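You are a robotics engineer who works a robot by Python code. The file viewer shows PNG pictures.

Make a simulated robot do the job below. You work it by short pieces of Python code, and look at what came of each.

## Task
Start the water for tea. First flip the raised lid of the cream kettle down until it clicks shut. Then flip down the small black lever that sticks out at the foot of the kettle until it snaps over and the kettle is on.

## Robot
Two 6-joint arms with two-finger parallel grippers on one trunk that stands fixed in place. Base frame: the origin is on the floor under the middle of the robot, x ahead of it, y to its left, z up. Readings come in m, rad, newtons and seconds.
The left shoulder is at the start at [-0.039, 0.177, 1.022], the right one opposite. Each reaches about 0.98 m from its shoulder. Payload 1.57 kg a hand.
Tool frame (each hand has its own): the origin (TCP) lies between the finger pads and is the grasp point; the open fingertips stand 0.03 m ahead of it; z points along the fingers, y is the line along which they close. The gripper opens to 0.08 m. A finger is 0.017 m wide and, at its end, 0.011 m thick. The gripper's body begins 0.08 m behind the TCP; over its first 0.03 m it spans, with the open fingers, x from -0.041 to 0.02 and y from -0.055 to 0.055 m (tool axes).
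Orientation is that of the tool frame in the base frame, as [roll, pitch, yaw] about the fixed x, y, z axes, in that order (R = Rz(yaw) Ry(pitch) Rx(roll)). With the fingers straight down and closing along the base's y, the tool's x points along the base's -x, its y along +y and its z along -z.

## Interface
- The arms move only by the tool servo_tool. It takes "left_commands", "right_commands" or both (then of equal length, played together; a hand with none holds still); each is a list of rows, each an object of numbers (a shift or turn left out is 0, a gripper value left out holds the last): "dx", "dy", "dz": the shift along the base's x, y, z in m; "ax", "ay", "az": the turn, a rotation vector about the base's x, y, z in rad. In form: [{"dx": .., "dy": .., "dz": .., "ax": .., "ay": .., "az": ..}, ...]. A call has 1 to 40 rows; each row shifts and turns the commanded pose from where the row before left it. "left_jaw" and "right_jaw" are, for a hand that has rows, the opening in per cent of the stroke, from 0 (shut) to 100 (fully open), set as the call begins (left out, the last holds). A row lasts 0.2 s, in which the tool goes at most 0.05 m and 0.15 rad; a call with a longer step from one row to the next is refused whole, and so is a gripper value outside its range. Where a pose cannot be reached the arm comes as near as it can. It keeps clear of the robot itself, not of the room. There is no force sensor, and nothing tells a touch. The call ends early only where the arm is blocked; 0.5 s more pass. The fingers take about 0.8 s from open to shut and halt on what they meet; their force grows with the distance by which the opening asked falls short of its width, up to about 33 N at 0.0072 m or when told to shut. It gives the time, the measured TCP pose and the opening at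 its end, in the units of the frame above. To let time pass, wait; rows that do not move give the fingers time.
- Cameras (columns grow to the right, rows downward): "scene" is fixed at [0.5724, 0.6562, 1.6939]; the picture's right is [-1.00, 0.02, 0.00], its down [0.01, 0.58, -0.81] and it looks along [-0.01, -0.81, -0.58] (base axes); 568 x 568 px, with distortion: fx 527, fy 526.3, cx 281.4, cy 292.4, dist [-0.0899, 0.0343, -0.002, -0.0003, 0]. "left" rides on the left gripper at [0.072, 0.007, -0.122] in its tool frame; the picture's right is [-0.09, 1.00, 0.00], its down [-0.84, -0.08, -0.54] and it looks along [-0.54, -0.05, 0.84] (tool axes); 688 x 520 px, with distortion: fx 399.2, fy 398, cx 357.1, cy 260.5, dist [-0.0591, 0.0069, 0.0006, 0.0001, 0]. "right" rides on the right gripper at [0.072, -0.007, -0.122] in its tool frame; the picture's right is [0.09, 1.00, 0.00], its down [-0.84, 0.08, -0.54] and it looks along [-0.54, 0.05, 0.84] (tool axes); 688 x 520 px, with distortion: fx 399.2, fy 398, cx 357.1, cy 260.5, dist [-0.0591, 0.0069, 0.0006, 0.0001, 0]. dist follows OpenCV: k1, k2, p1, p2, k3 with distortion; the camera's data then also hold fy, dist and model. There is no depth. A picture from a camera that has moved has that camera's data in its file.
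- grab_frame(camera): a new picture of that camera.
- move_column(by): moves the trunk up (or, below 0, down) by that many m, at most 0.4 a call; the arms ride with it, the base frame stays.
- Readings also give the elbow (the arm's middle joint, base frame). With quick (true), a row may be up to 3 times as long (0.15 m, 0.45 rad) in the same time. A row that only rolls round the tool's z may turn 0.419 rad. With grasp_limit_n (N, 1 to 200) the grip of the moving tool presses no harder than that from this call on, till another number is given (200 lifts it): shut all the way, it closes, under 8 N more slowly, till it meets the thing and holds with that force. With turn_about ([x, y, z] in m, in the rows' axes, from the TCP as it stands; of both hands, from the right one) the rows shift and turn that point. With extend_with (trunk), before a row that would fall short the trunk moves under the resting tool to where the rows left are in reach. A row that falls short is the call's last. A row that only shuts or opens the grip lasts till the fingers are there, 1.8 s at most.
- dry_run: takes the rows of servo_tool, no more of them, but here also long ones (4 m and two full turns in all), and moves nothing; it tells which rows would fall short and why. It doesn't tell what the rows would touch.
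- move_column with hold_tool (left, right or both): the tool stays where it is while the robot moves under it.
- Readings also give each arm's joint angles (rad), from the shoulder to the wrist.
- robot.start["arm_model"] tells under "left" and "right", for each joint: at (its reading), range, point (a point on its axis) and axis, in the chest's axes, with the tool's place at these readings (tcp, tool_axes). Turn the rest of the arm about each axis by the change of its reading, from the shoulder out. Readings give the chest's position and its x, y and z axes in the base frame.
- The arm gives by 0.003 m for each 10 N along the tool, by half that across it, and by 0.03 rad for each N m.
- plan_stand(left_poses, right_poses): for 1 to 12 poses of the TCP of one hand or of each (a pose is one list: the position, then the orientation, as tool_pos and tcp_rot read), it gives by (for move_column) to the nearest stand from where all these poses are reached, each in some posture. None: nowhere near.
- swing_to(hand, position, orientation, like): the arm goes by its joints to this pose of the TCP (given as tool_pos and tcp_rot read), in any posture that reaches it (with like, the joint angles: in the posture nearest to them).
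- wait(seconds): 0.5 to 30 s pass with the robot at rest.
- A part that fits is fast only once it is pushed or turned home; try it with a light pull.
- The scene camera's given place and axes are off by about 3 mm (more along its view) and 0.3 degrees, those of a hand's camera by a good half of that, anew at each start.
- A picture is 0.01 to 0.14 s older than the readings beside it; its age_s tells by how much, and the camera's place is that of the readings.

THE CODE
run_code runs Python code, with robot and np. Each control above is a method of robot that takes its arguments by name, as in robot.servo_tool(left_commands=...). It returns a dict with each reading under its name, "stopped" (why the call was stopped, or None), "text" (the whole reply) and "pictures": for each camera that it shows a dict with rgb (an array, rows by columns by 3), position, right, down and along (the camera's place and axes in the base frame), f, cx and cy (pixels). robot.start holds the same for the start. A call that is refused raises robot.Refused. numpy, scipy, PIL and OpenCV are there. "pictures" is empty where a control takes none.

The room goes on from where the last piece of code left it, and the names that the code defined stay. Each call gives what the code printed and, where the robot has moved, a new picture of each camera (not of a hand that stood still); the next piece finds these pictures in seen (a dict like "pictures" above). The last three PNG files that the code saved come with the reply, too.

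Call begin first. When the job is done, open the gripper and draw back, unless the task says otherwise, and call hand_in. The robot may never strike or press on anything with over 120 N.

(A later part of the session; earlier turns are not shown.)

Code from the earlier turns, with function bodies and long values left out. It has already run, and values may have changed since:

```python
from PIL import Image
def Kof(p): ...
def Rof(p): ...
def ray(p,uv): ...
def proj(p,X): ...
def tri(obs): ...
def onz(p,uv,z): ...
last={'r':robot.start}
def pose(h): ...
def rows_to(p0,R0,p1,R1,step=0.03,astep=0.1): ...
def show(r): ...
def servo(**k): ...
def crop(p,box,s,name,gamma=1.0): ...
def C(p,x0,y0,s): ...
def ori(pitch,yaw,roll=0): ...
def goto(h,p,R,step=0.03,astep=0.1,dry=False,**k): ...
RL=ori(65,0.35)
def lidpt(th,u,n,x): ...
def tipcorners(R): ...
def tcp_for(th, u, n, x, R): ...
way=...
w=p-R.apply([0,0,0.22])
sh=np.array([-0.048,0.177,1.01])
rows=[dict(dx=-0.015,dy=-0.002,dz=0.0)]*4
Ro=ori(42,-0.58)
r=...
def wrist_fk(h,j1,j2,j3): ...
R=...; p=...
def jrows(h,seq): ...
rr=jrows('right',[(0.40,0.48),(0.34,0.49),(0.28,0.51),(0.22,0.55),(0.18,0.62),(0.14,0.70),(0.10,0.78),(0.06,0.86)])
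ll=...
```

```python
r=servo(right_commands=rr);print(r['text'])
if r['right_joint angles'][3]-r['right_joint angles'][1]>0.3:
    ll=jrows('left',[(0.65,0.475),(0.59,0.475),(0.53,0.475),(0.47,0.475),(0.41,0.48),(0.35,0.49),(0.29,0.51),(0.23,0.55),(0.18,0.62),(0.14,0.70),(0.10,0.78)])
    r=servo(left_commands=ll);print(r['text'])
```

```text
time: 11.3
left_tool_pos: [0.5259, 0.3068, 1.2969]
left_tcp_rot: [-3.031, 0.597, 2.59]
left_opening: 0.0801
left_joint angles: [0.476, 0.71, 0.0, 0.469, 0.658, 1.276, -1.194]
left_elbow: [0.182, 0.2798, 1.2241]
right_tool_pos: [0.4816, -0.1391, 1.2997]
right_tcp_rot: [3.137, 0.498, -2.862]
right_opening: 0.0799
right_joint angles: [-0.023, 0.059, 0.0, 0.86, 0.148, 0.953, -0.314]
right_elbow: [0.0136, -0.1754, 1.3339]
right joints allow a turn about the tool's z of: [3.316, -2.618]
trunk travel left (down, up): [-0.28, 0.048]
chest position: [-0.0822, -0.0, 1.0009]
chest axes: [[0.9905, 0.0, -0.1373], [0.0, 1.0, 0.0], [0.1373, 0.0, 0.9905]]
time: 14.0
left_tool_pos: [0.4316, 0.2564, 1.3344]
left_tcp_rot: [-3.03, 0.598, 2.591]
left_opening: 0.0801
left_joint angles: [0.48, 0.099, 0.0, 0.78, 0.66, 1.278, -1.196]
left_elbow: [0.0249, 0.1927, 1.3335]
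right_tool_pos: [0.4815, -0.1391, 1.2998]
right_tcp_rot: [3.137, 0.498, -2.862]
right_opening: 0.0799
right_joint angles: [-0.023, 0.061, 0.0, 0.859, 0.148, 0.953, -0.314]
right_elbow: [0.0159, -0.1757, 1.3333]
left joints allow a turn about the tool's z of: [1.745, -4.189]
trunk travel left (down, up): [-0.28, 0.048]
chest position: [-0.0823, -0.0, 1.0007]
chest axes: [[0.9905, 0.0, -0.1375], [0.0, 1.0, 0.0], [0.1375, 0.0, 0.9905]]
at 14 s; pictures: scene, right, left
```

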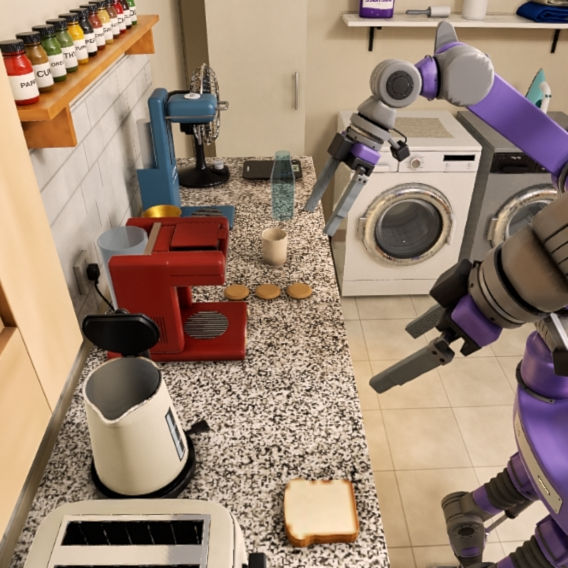

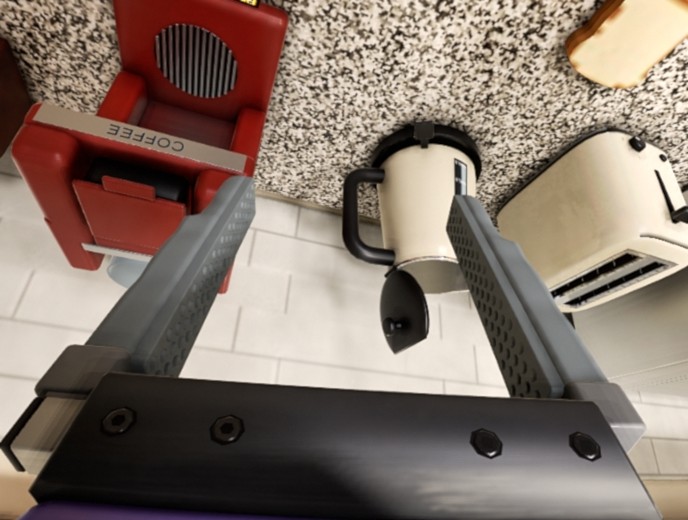

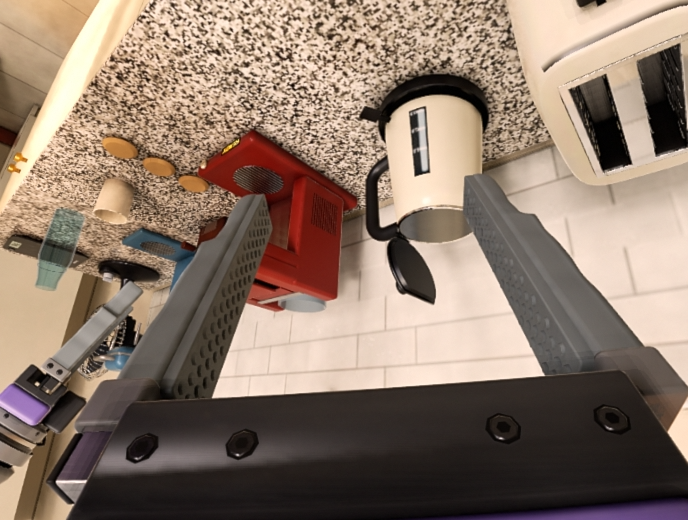

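```python
def bend(h,p,R):
    r=last['r'];c=np.array(r['chest position']);A=np.array(r['chest axes']).T
    w=A.T@(np.array(p)-R.apply([0,0,0.22])-c)-[0.03,0.1766*(1 if h=='left' else -1),0]
    rad=np.hypot(w[0],w[1])-0.1;D=np.hypot(rad,w[2]);a,b=0.3432,0.3168
    cs=(D*D-a*a-b*b)/(2*a*b)
    if cs>1:return None
    dl=np.arccos(cs);j2=np.arctan2(rad,w[2])-np.arctan2(b*np.sin(dl),a+b*np.cos(dl))
    return round(j2,2),round(j2+dl,2)
print(bend('left',[0.48,0.30,1.24],ori(42,-0.5)),[bend('right',w,RL) for w in way])
r=goto('left',[0.48,0.30,1.24],ori(42,-0.5));show(r)
r=goto('right',[0.64,-0.04,1.222],RL,right_jaw=0);print(r['text'])
```

```text
(np.float64(-0.0), np.float64(1.2)) [(np.float64(0.26), np.float64(1.4)), (np.float64(0.54), np.float64(1.24)), (np.float64(0.56), np.float64(1.22)), (np.float64(0.57), np.float64(1.22)), (np.float64(0.59), np.float64(1.22)), (np.float64(0.6), np.float64(1.23)), (np.float64(0.61), np.float64(1.25)), (np.float64(0.61), np.float64(1.28)), (np.float64(0.62), np.float64(1.31)), (np.float64(0.62), np.float64(1.36)), (np.float64(0.62), np.float64(1.4))]
stopped None
time 15.3
left_tool_pos [0.4785, 0.2993, 1.2407]
left_tcp_rot [-3.141, 0.733, 2.641]
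left_opening 0.0801
left_joint angles [0.51, -0.014, 0.0, 1.241, 0.744, 1.122, -1.213]
left_elbow [-0.0088, 0.1744, 1.3455]
right_tool_pos [0.4812, -0.1393, 1.2999]
right_tcp_rot [3.137, 0.498, -2.862]
right_opening 0.0799
right_joint angles [-0.023, 0.035, 0.0, 0.911, 0.148, 0.962, -0.312]
right_elbow [0.0091, -0.1789, 1.3414]
chest position [-0.0784, -0.0002, 1.0105]
time: 17.1
left_tool_pos: [0.4787, 0.2992, 1.2409]
left_tcp_rot: [3.141, 0.727, 2.64]
left_opening: 0.0801
left_joint angles: [0.508, -0.024, 0.0, 1.283, 0.733, 1.127, -1.204]
left_elbow: [-0.0112, 0.1709, 1.3545]
right_tool_pos: [0.6414, -0.0397, 1.222]
right_tcp_rot: [-3.135, 1.138, -2.786]
right_opening: 0.0
right_joint angles: [-0.15, 0.136, 0.0, 1.524, 0.503, 0.367, -0.578]
right_elbow: [0.0432, -0.1687, 1.3485]
right joints allow a turn about the tool's z of: [3.491, -2.443]
trunk travel left (down, up): [-0.296, 0.032]
chest position: [-0.0729, 0.0007, 1.02]
chest axes: [[0.9929, 0.0, -0.1193], [0.0, 1.0, 0.0], [0.1193, 0.0, 0.9929]]
at 17 s; pictures: scene, right, left
```

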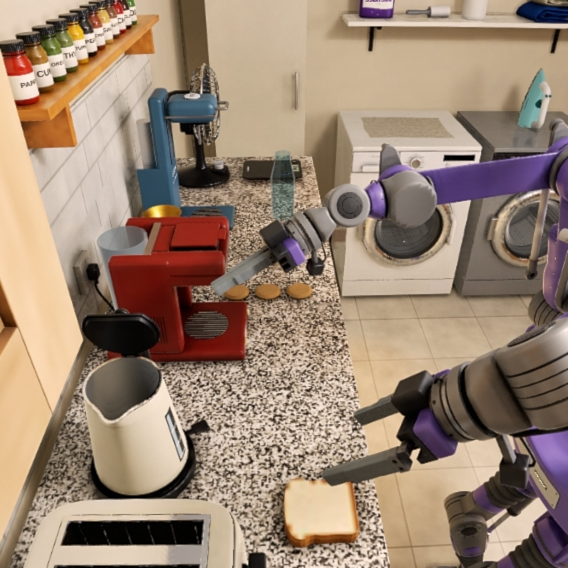

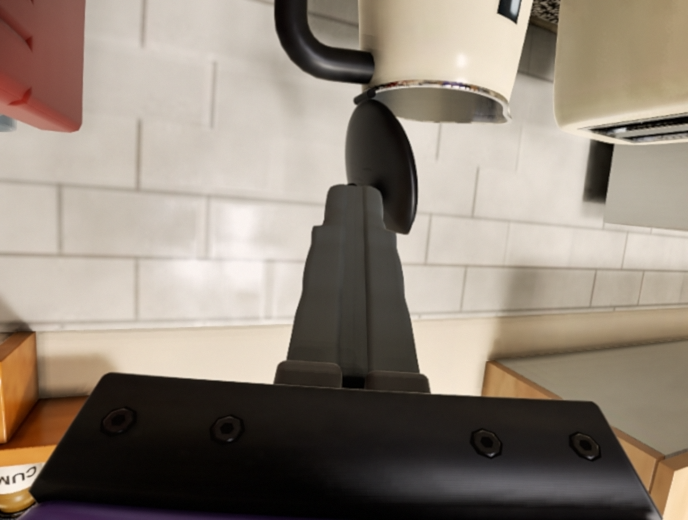

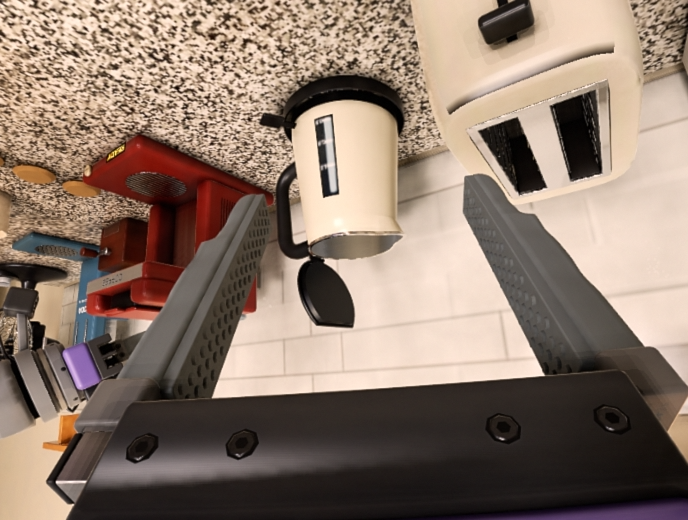

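```python
P5=dict(seen)
r=goto('right',tcp_for(90,0.082,0.012,0.775,RL),RL,step=0.02);show(r)
def snap(names=('scene','left','right')):
    out={}
    for n in names:
        g=robot.grab_frame(camera=n); out[n]=g['pictures'][n]
    return out
Q=snap()
crop(Q['scene'],(60,270,230,450),5,'a.png',0.6)
crop(Q['left'],(230,200,420,380),5,'b.png',0.6)
```

```text
stopped None
time 18.7
left_tool_pos [0.4789, 0.2992, 1.2408]
left_tcp_rot [3.141, 0.727, 2.64]
left_opening 0.0801
left_joint angles [0.508, -0.024, 0.0, 1.283, 0.733, 1.127, -1.204]
left_elbow [-0.0097, 0.171, 1.3559]
right_tool_pos [0.7491, -0.0081, 1.2176]
right_tcp_rot [-3.139, 1.135, -2.788]
right_opening 0.0
right_joint angles [-0.178, 0.499, 0.0, 1.37, 0.433, 0.356, -0.503]
right_elbow [0.1522, -0.1487, 1.2939]
chest position [-0.0728, 0.0007, 1.02]
at 19 s; pictures: scene, right, a.png, b.png
```

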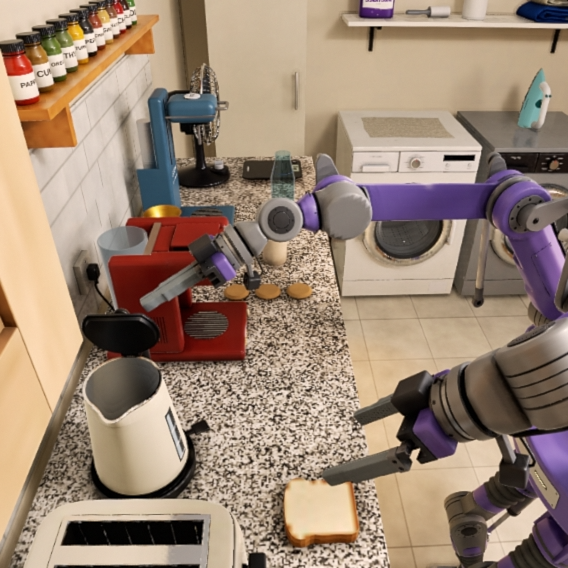

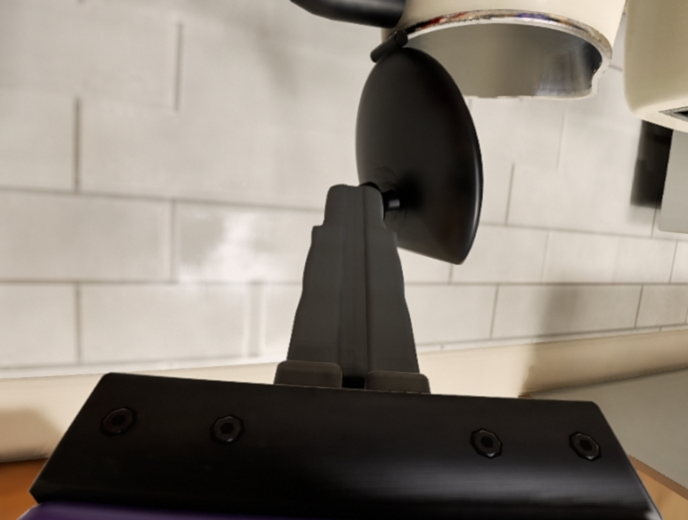

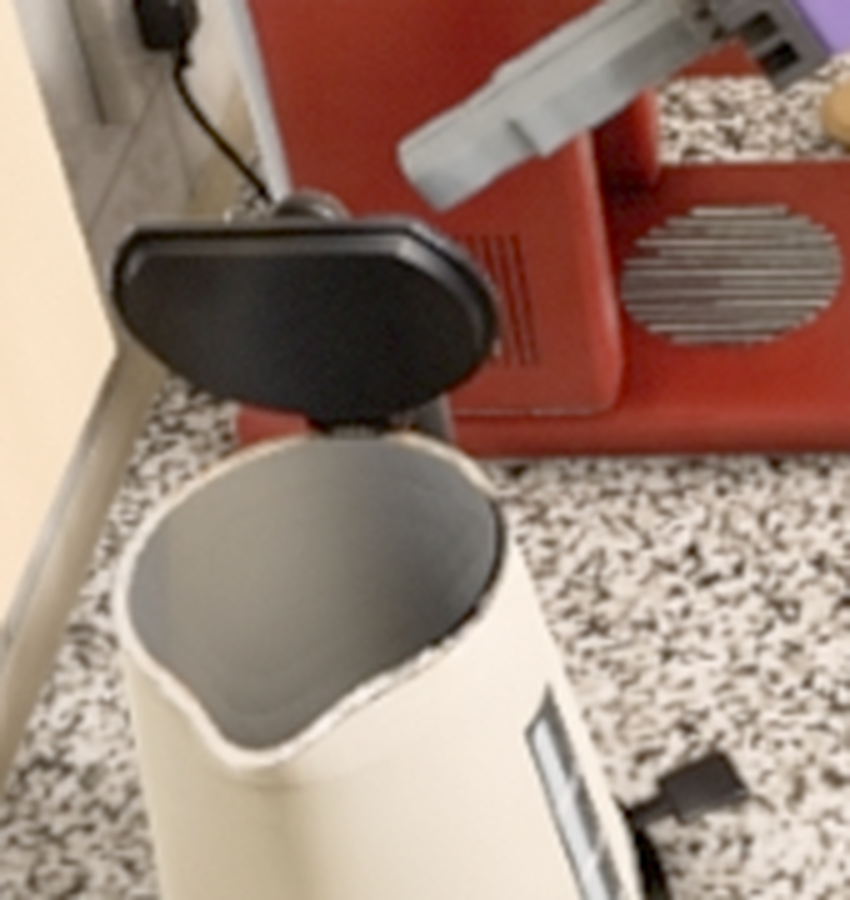

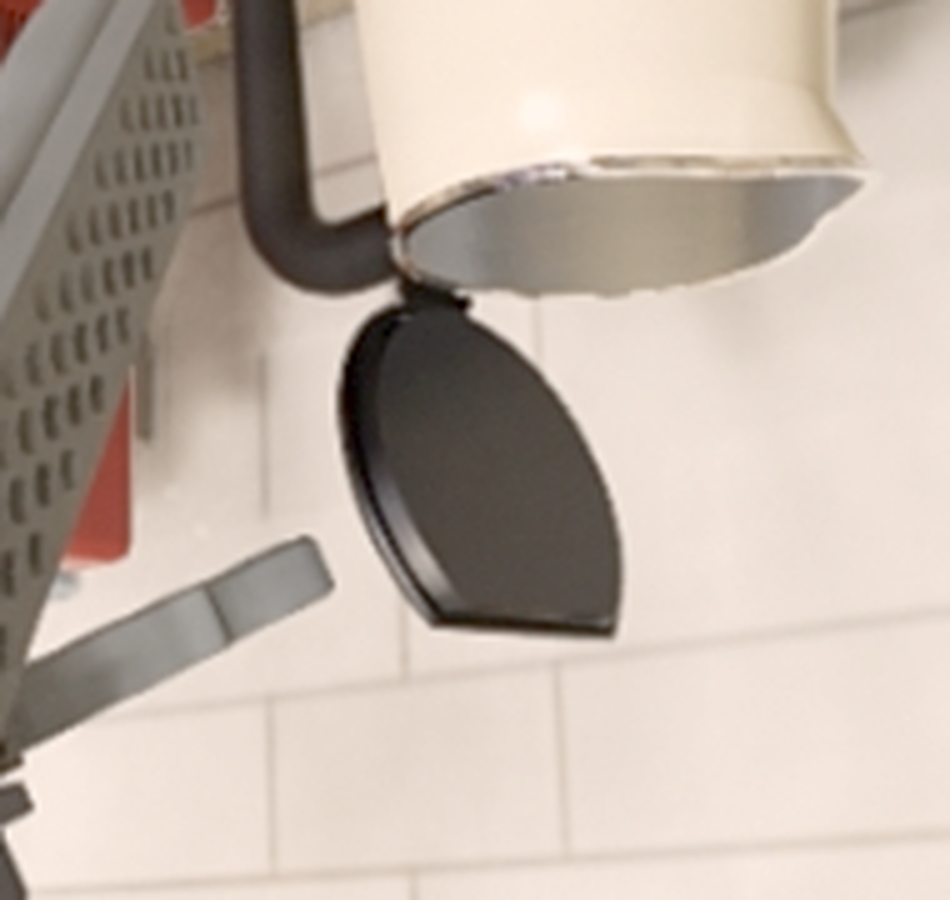

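```python
Q0=Q
def path(h,pts,R,step=0.01,**k):
    p0,R0=pose(h);rows=[]
    for w in pts:
        rows+=rows_to(p0,R0,w,R,step,0.1);p0,R0=np.array(w),R
    return servo(**{h+'_commands':rows},**k)
r=path('right',[tcp_for(t,0.082,0.008,0.777,RL) for t in range(85,39,-5)],RL);show(r)
Q=snap()
crop(Q['scene'],(60,290,230,470),5,'a.png',0.6)
crop(Q['left'],(230,180,420,360),5,'b.png',0.6)
```

```text
stopped None
time 21.2
left_tool_pos [0.4788, 0.2992, 1.2408]
left_tcp_rot [3.141, 0.729, 2.64]
left_opening 0.0801
left_joint angles [0.508, -0.024, 0.0, 1.283, 0.733, 1.127, -1.204]
left_elbow [-0.0062, 0.1708, 1.3583]
right_tool_pos [0.7515, 0.0693, 1.2052]
right_tcp_rot [3.141, 1.131, -2.793]
right_opening 0.0
right_joint angles [-0.302, 0.576, 0.0, 1.361, 0.094, 0.332, -0.141]
right_elbow [0.1669, -0.122, 1.2801]
chest position [-0.0728, 0.0007, 1.02]
at 21 s; pictures: scene, right, a.png, b.png
```

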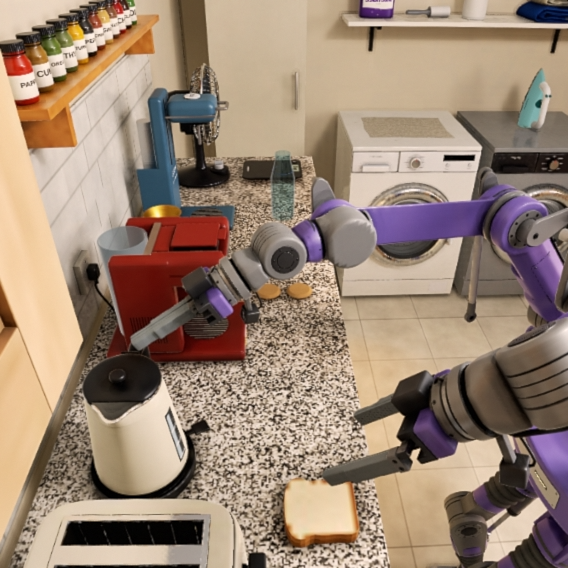

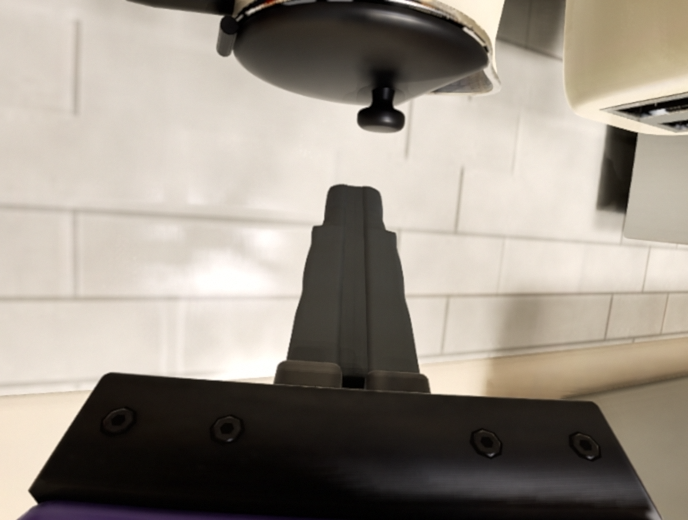

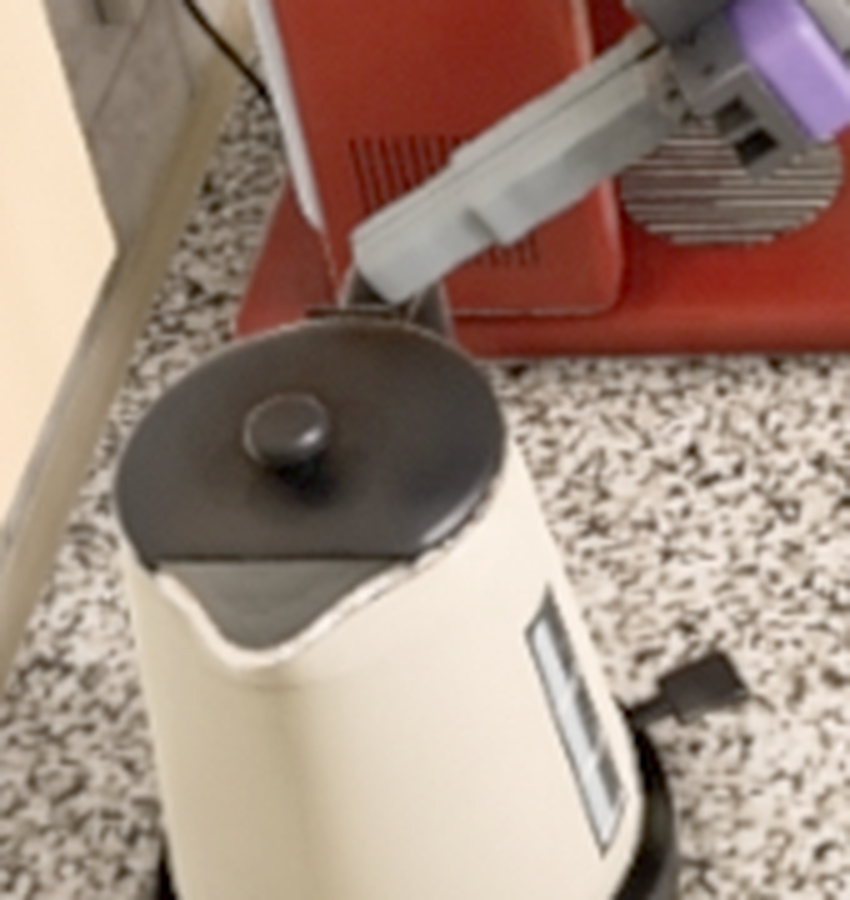

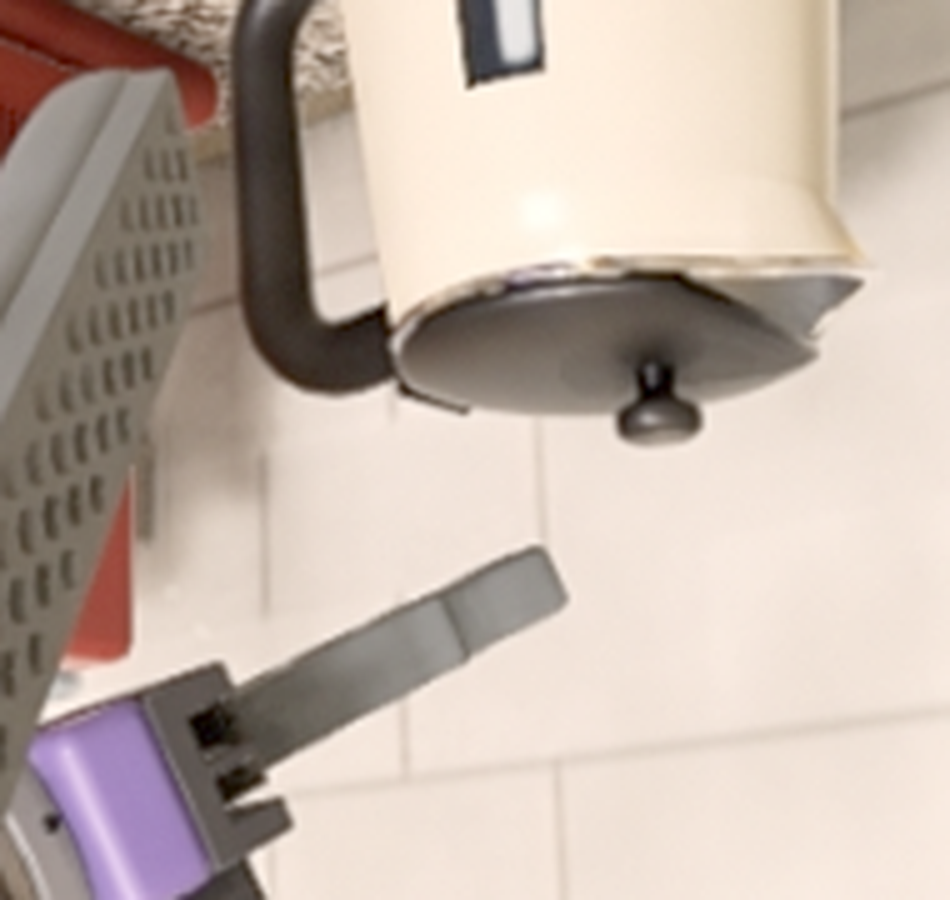

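```python
Q1=Q
crop(Q['right'],(200,0,520,150),4,'a.png',0.5)
L=C(Q['left'],230,180,5);S=C(Q['scene'],60,290,5);Rr=Q['right']
print('knob top',tri([L(660,436),S(287,428),(Rr,(381,127))]))
print('near corner',tri([L(682,278),S(420,555)]))
print('far corner',tri([L(818,350),S(145,558)]))
print('spout',tri([L(868,268),S(252,667)]))
```

```text
knob top (array([0.8057, 0.1003, 1.1499]), [[-1.8, 0.9], [-1.3, 0.7], [2.8, -1.1]])
near corner (array([0.7626, 0.1343, 1.1269]), [[-2.7, 2.8], [-0.7, 3.3]])
far corner (array([0.8441, 0.1306, 1.1246]), [[-1.4, 1.5], [-0.4, 1.9]])
spout (array([0.8049, 0.1664, 1.1191]), [[-1.3, 1.4], [-0.3, 1.7]])
at 21 s; pictures: a.png
```

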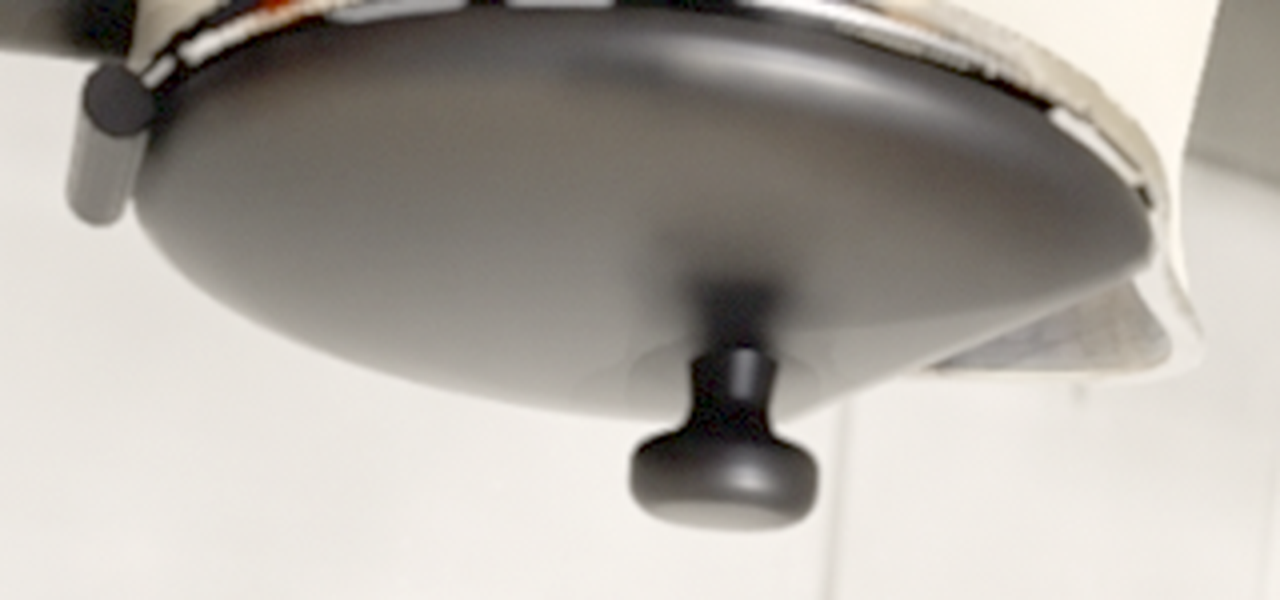

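```python
edge=RL.apply([0.0085,0,0.03])
kn=np.array([0.806,0.100,1.150])
r=path('right',[kn+[0,0,0.03]-edge,kn+[0,0,0.007]-edge],RL,step=0.008);show(r)
p,R=pose('right');print(p+R.apply([0.0085,0,0.03]))
Q=snap();Q2=Q
crop(Q['scene'],(70,320,200,440),7,'a.png',0.6)
crop(Q['left'],(290,210,420,320),7,'b.png',0.6)
crop(Q['right'],(220,90,500,260),4,'c.png',0.5)
```

```text
stopped None
time 23.2
left_tool_pos [0.4787, 0.2991, 1.2409]
left_tcp_rot [3.141, 0.729, 2.64]
left_opening 0.0801
left_joint angles [0.508, -0.024, 0.0, 1.283, 0.733, 1.127, -1.204]
left_elbow [-0.0062, 0.1708, 1.3583]
right_tool_pos [0.784, 0.0905, 1.1764]
right_tcp_rot [-3.138, 1.136, -2.79]
right_opening 0.0
right_joint angles [-0.318, 0.728, 0.0, 1.342, 0.045, 0.323, -0.093]
right_elbow [0.2063, -0.1076, 1.2444]
chest position [-0.0729, 0.0007, 1.02]
[0.80621976 0.09853617 1.15605419]
at 23 s; pictures: scene, right, a.png, b.png, c.png
```

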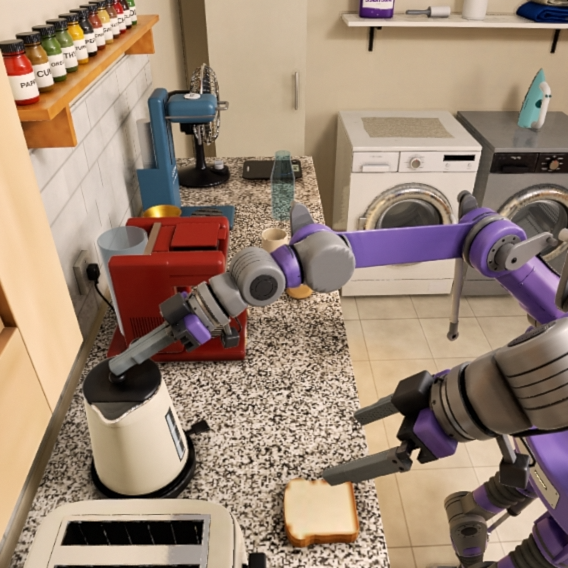

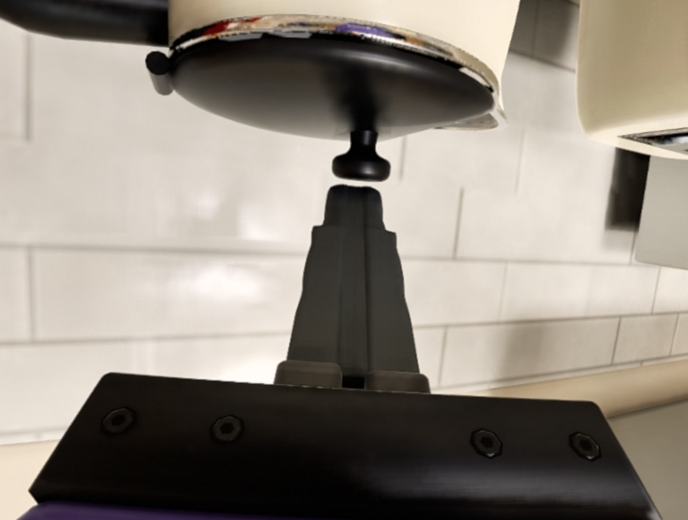

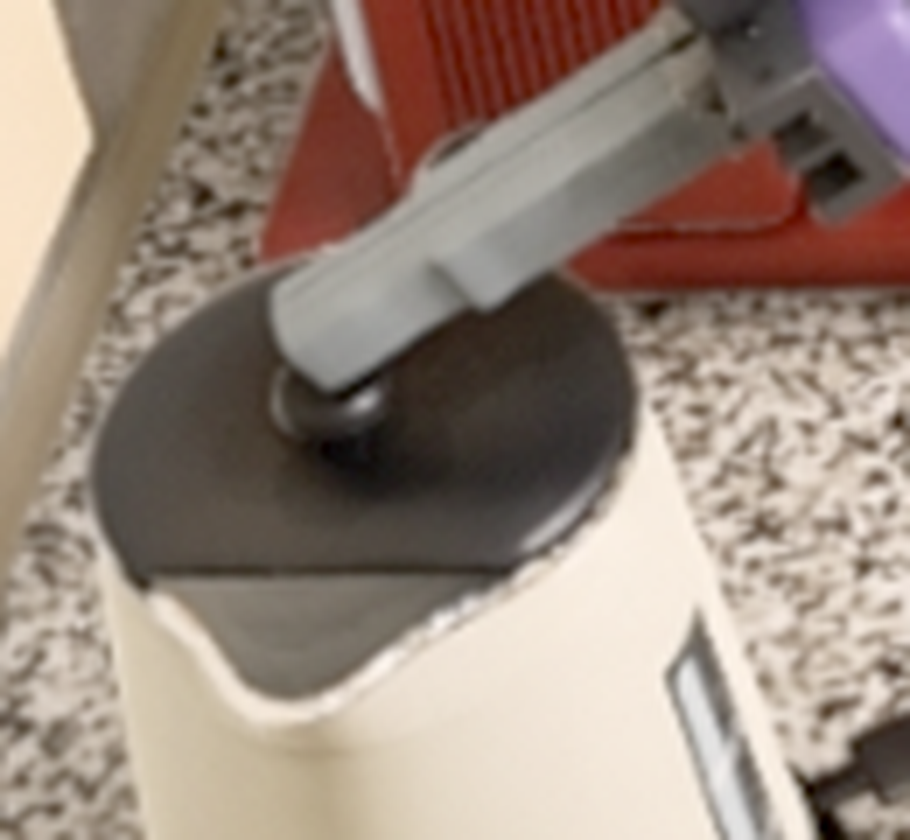

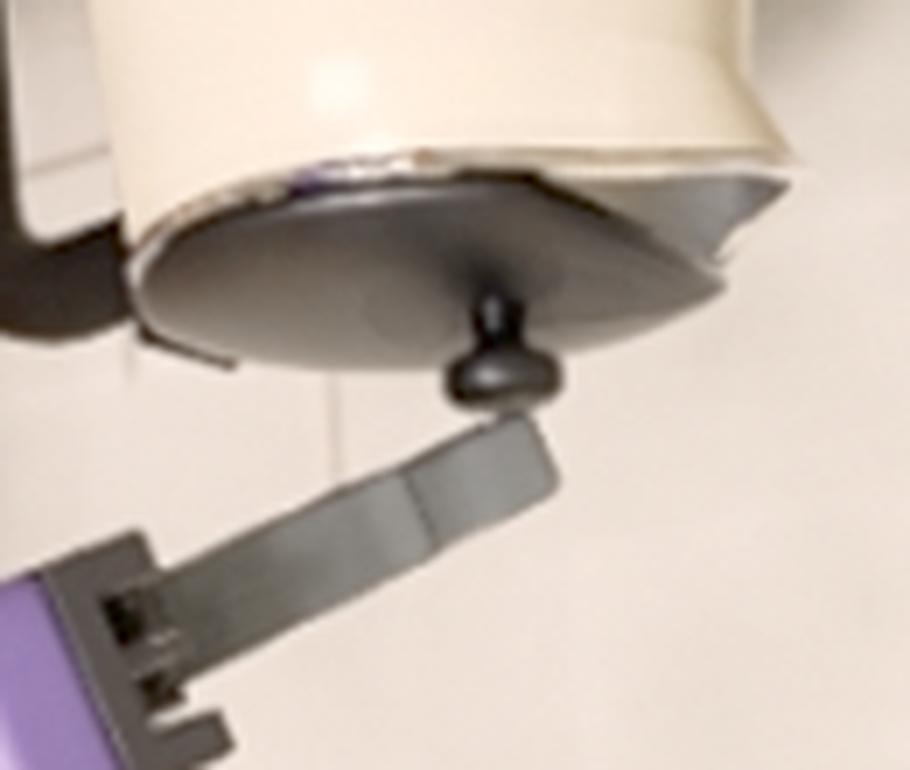

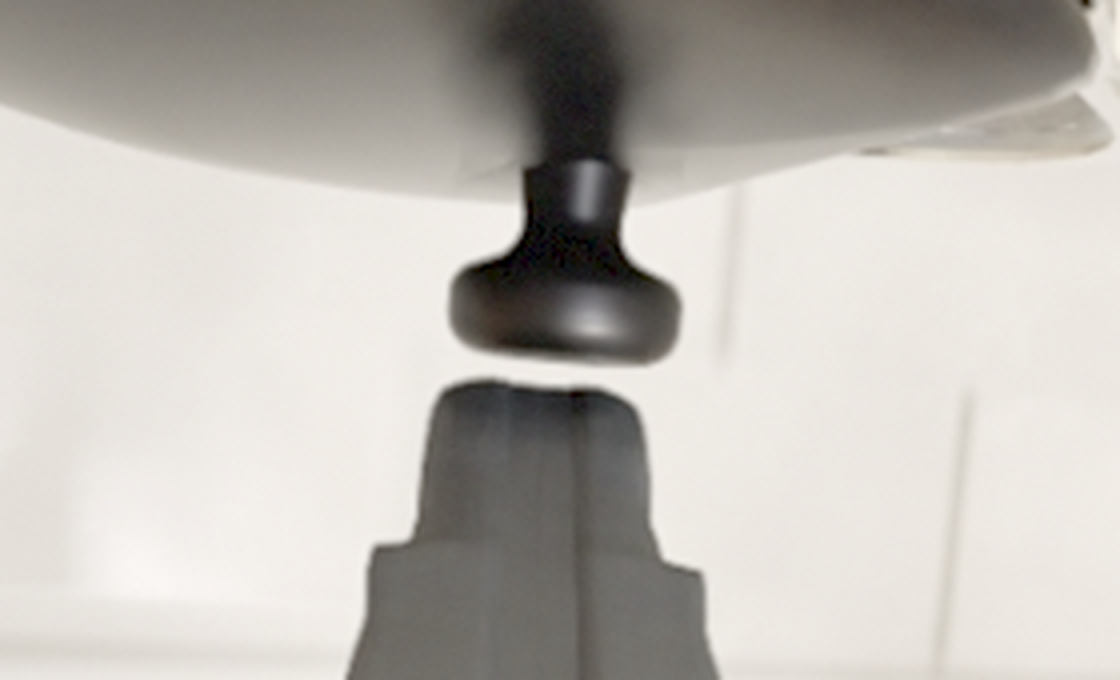

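```python
for i in range(3):
    r=servo(right_commands=[dict(dz=-0.001)]*2);print(r['stopped'],r['right_tool_pos'],r['right_tcp_rot'])
Q=snap();Q3=Q
crop(Q['scene'],(70,320,200,440),7,'a.png',0.6)
crop(Q['left'],(290,210,420,320),7,'b.png',0.6)
crop(Q['right'],(140,0,520,230),3,'c.png',0.5)
```

```text
None [0.7863, 0.0908, 1.1751] [-3.138, 1.134, -2.79]
None [0.7831, 0.0908, 1.1745] [-3.14, 1.139, -2.79]
None [0.783, 0.0908, 1.1743] [-3.139, 1.144, -2.789]
at 25 s; pictures: scene, a.png, b.png, c.png
```

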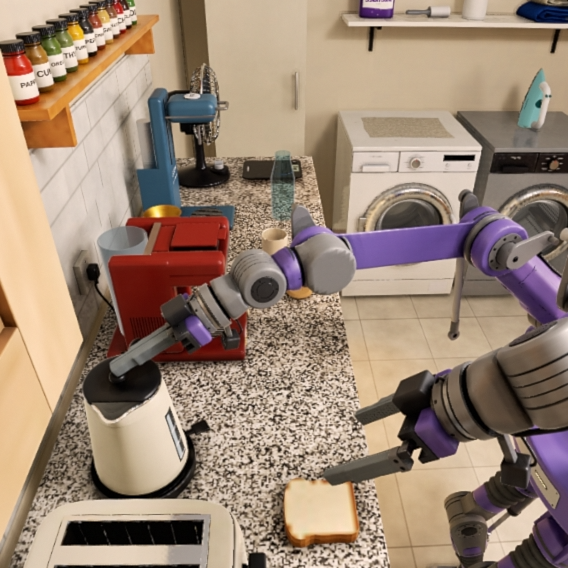

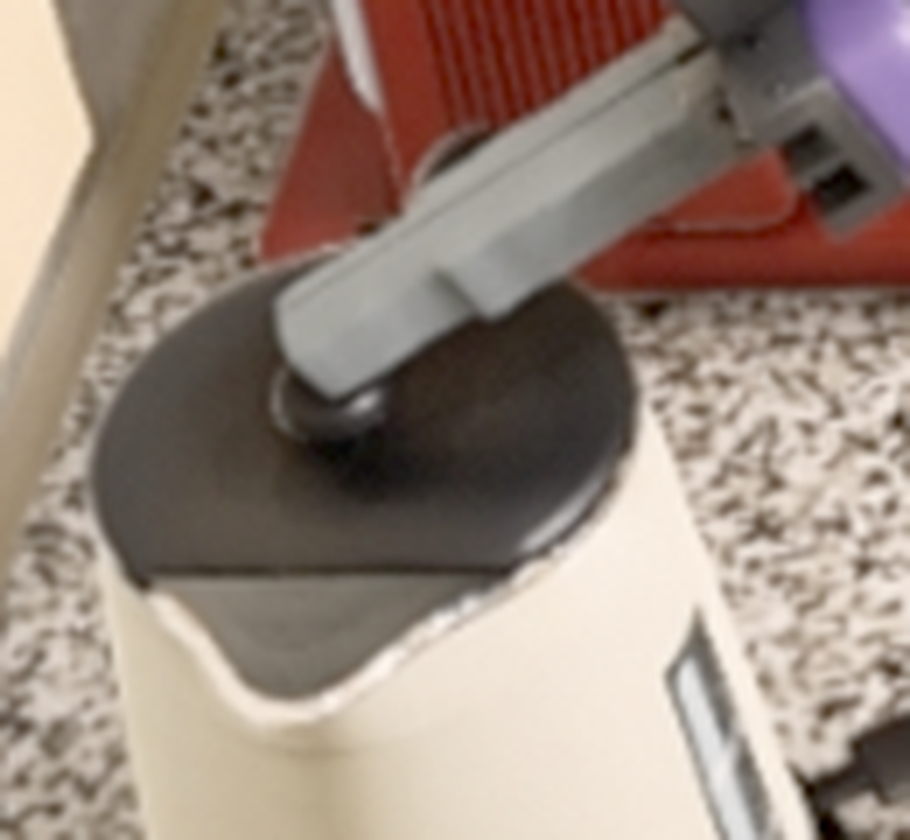

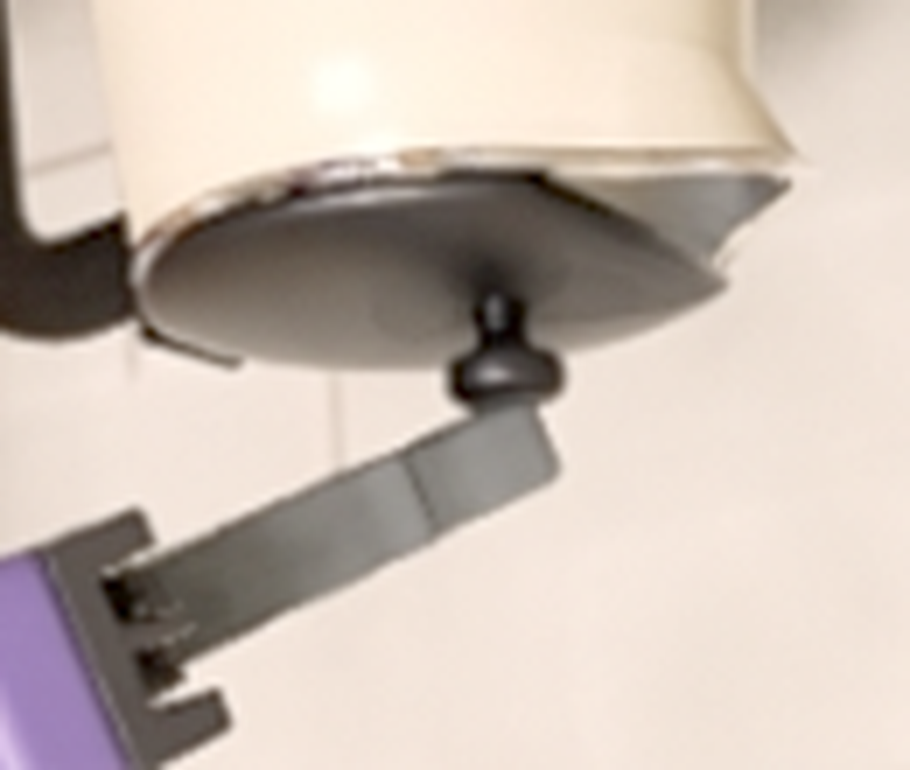

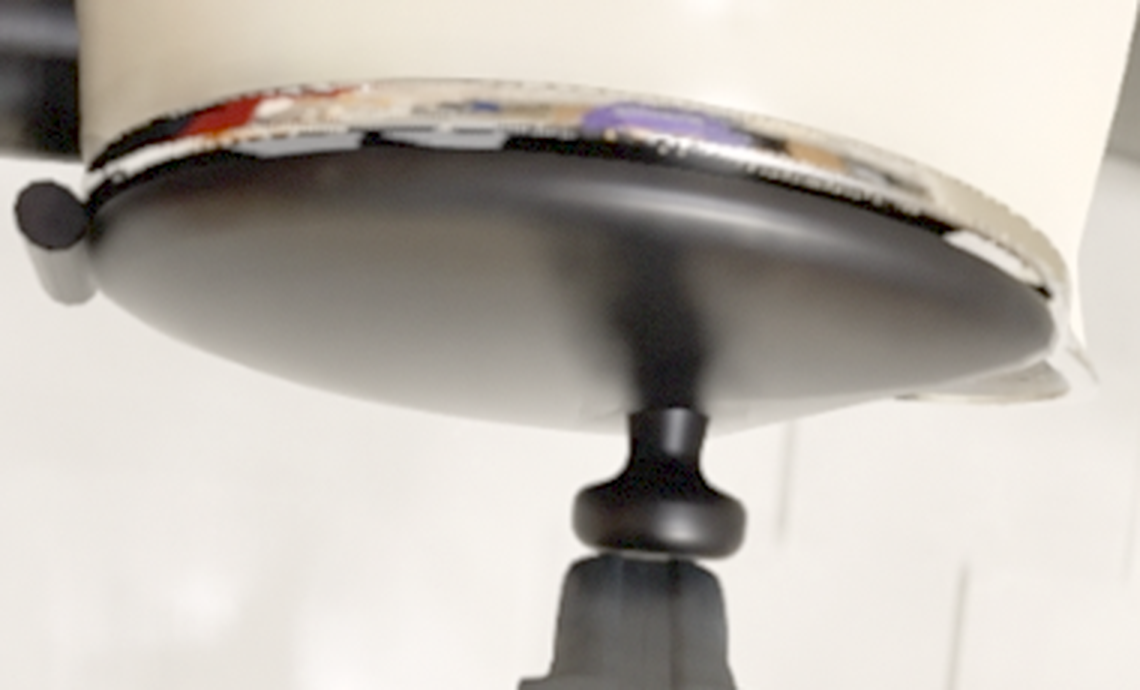

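```python
r=servo(right_commands=[dict(dz=-0.001)]*2);print(r['stopped'],r['right_tool_pos'],r['right_tcp_rot'])
Q4=snap()
r=servo(right_commands=[dict(dz=0.004)]*2+[dict(dz=0.01)]*2);print(r['stopped'],r['right_tool_pos'],r['right_tcp_rot'])
Q=snap();Q5=Q
ims=[]
for q in (Q1,Q4,Q5):
    a=(255*(q['left']['rgb'][215:285,295:415]/255.)**0.6).astype(np.uint8)
    b=(255*(q['scene']['rgb'][352:422,62:182]/255.)**0.6).astype(np.uint8)
    ims.append(np.hstack([a,b]))
im=Image.fromarray(np.vstack(ims));im.resize((im.width*5,im.height*5),Image.LANCZOS).save('a.png')
```

```text
None [0.7822, 0.0911, 1.1729] [-3.139, 1.152, -2.79]
None [0.7836, 0.0901, 1.1968] [-3.14, 1.133, -2.79]
at 27 s; pictures: scene, right, a.png
```

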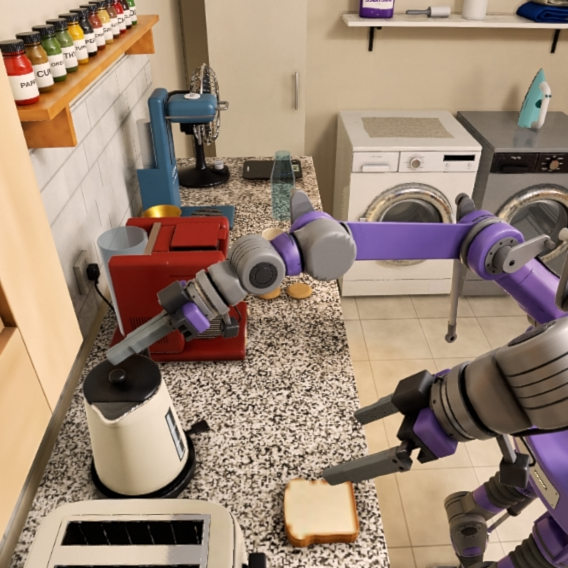

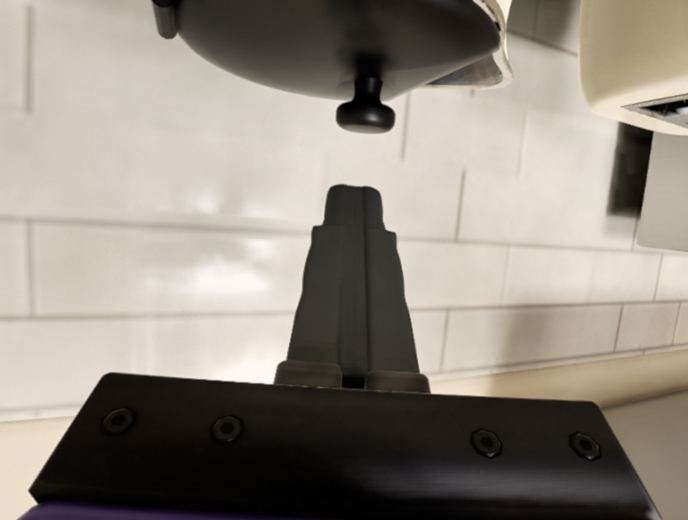

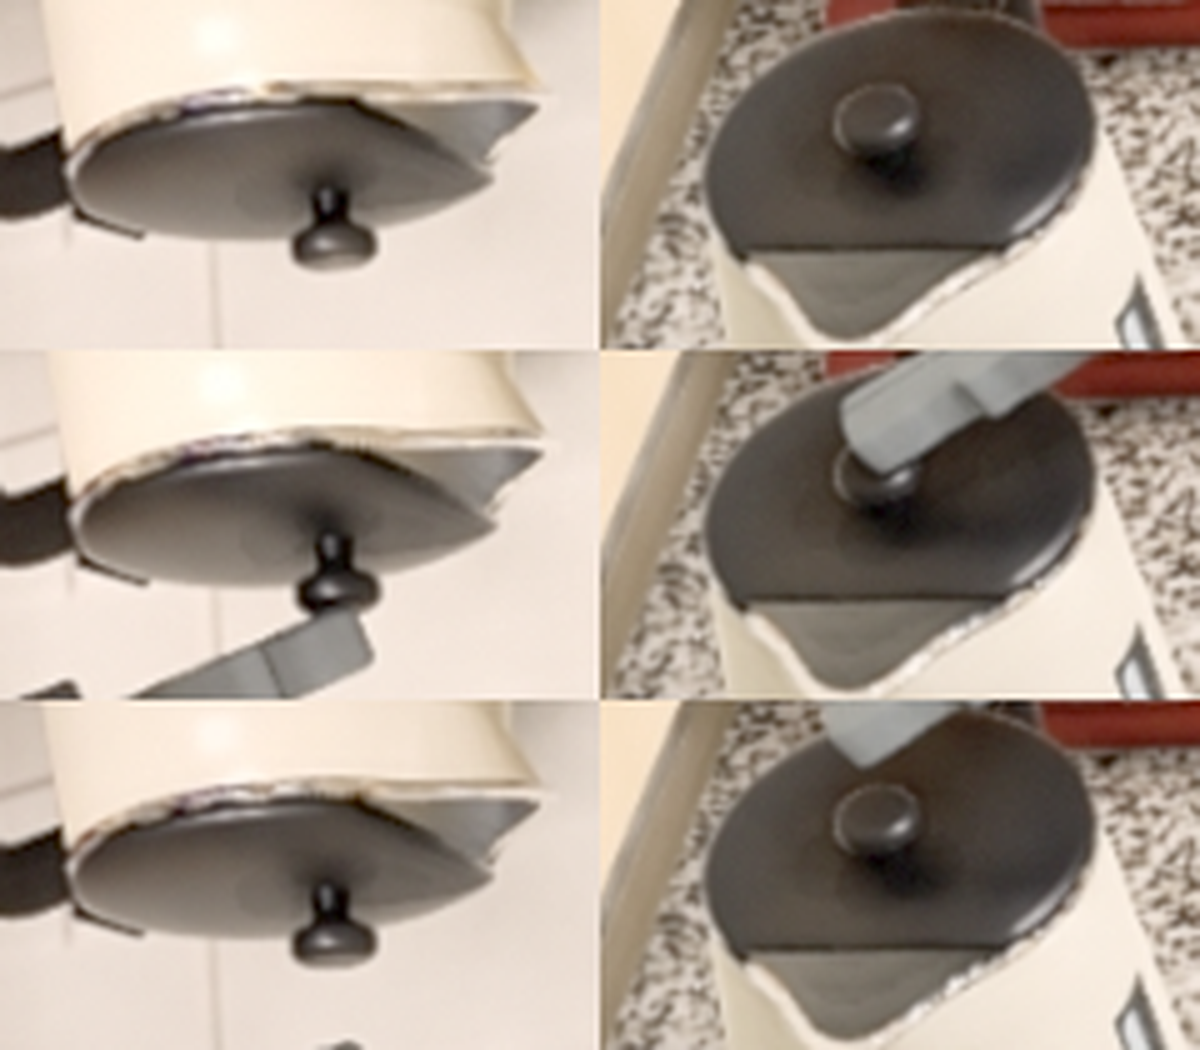

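```python
RV=ori(40,0.5); eV=RV.apply([0.0085,0,0.03])
lv=np.array([0.706,0.0305,0.951])
print(bend('right',[0.63,0.0,1.19],RL),bend('right',[0.64,-0.005,1.06],RV),bend('right',lv-eV,RV))
r=goto('right',[0.63,0.0,1.20],RL);print(r['stopped'],r['right_tool_pos'])
r=goto('right',[0.64,-0.005,1.05],RV);print(r['stopped'],r['right_tool_pos'])
r=goto('right',lv+[0,0,0.03]-eV,RV,step=0.015);show(r)
Q=snap();Q6=Q
crop(Q['scene'],(150,370,250,470),8,'a.png',0.6)
crop(Q['left'],(210,70,330,170),8,'b.png',0.6)
crop(Q['right'],(240,40,480,240),4,'c.png',0.5)
```

```text
(np.float64(0.14), np.float64(1.62)) (np.float64(0.38), np.float64(1.7)) (np.float64(0.63), np.float64(1.8))
None [0.6302, 0.0017, 1.1991]
None [0.6406, -0.0035, 1.0498]
stopped None
time 31.6
left_tool_pos [0.4799, 0.299, 1.2404]
left_tcp_rot [-3.14, 0.729, 2.641]
left_opening 0.0801
left_joint angles [0.508, -0.024, 0.0, 1.281, 0.733, 1.127, -1.204]
left_elbow [-0.0097, 0.1707, 1.3588]
right_tool_pos [0.6936, 0.0242, 1.0108]
right_tcp_rot [3.14, 0.697, -2.646]
right_opening 0.0
right_joint angles [-0.22, 0.592, 0.0, 1.73, 0.223, 0.791, -0.389]
right_elbow [0.1769, -0.1355, 1.2741]
chest position [-0.0742, -0.0005, 1.0191]
at 32 s; pictures: scene, right, a.png, b.png, c.png
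```

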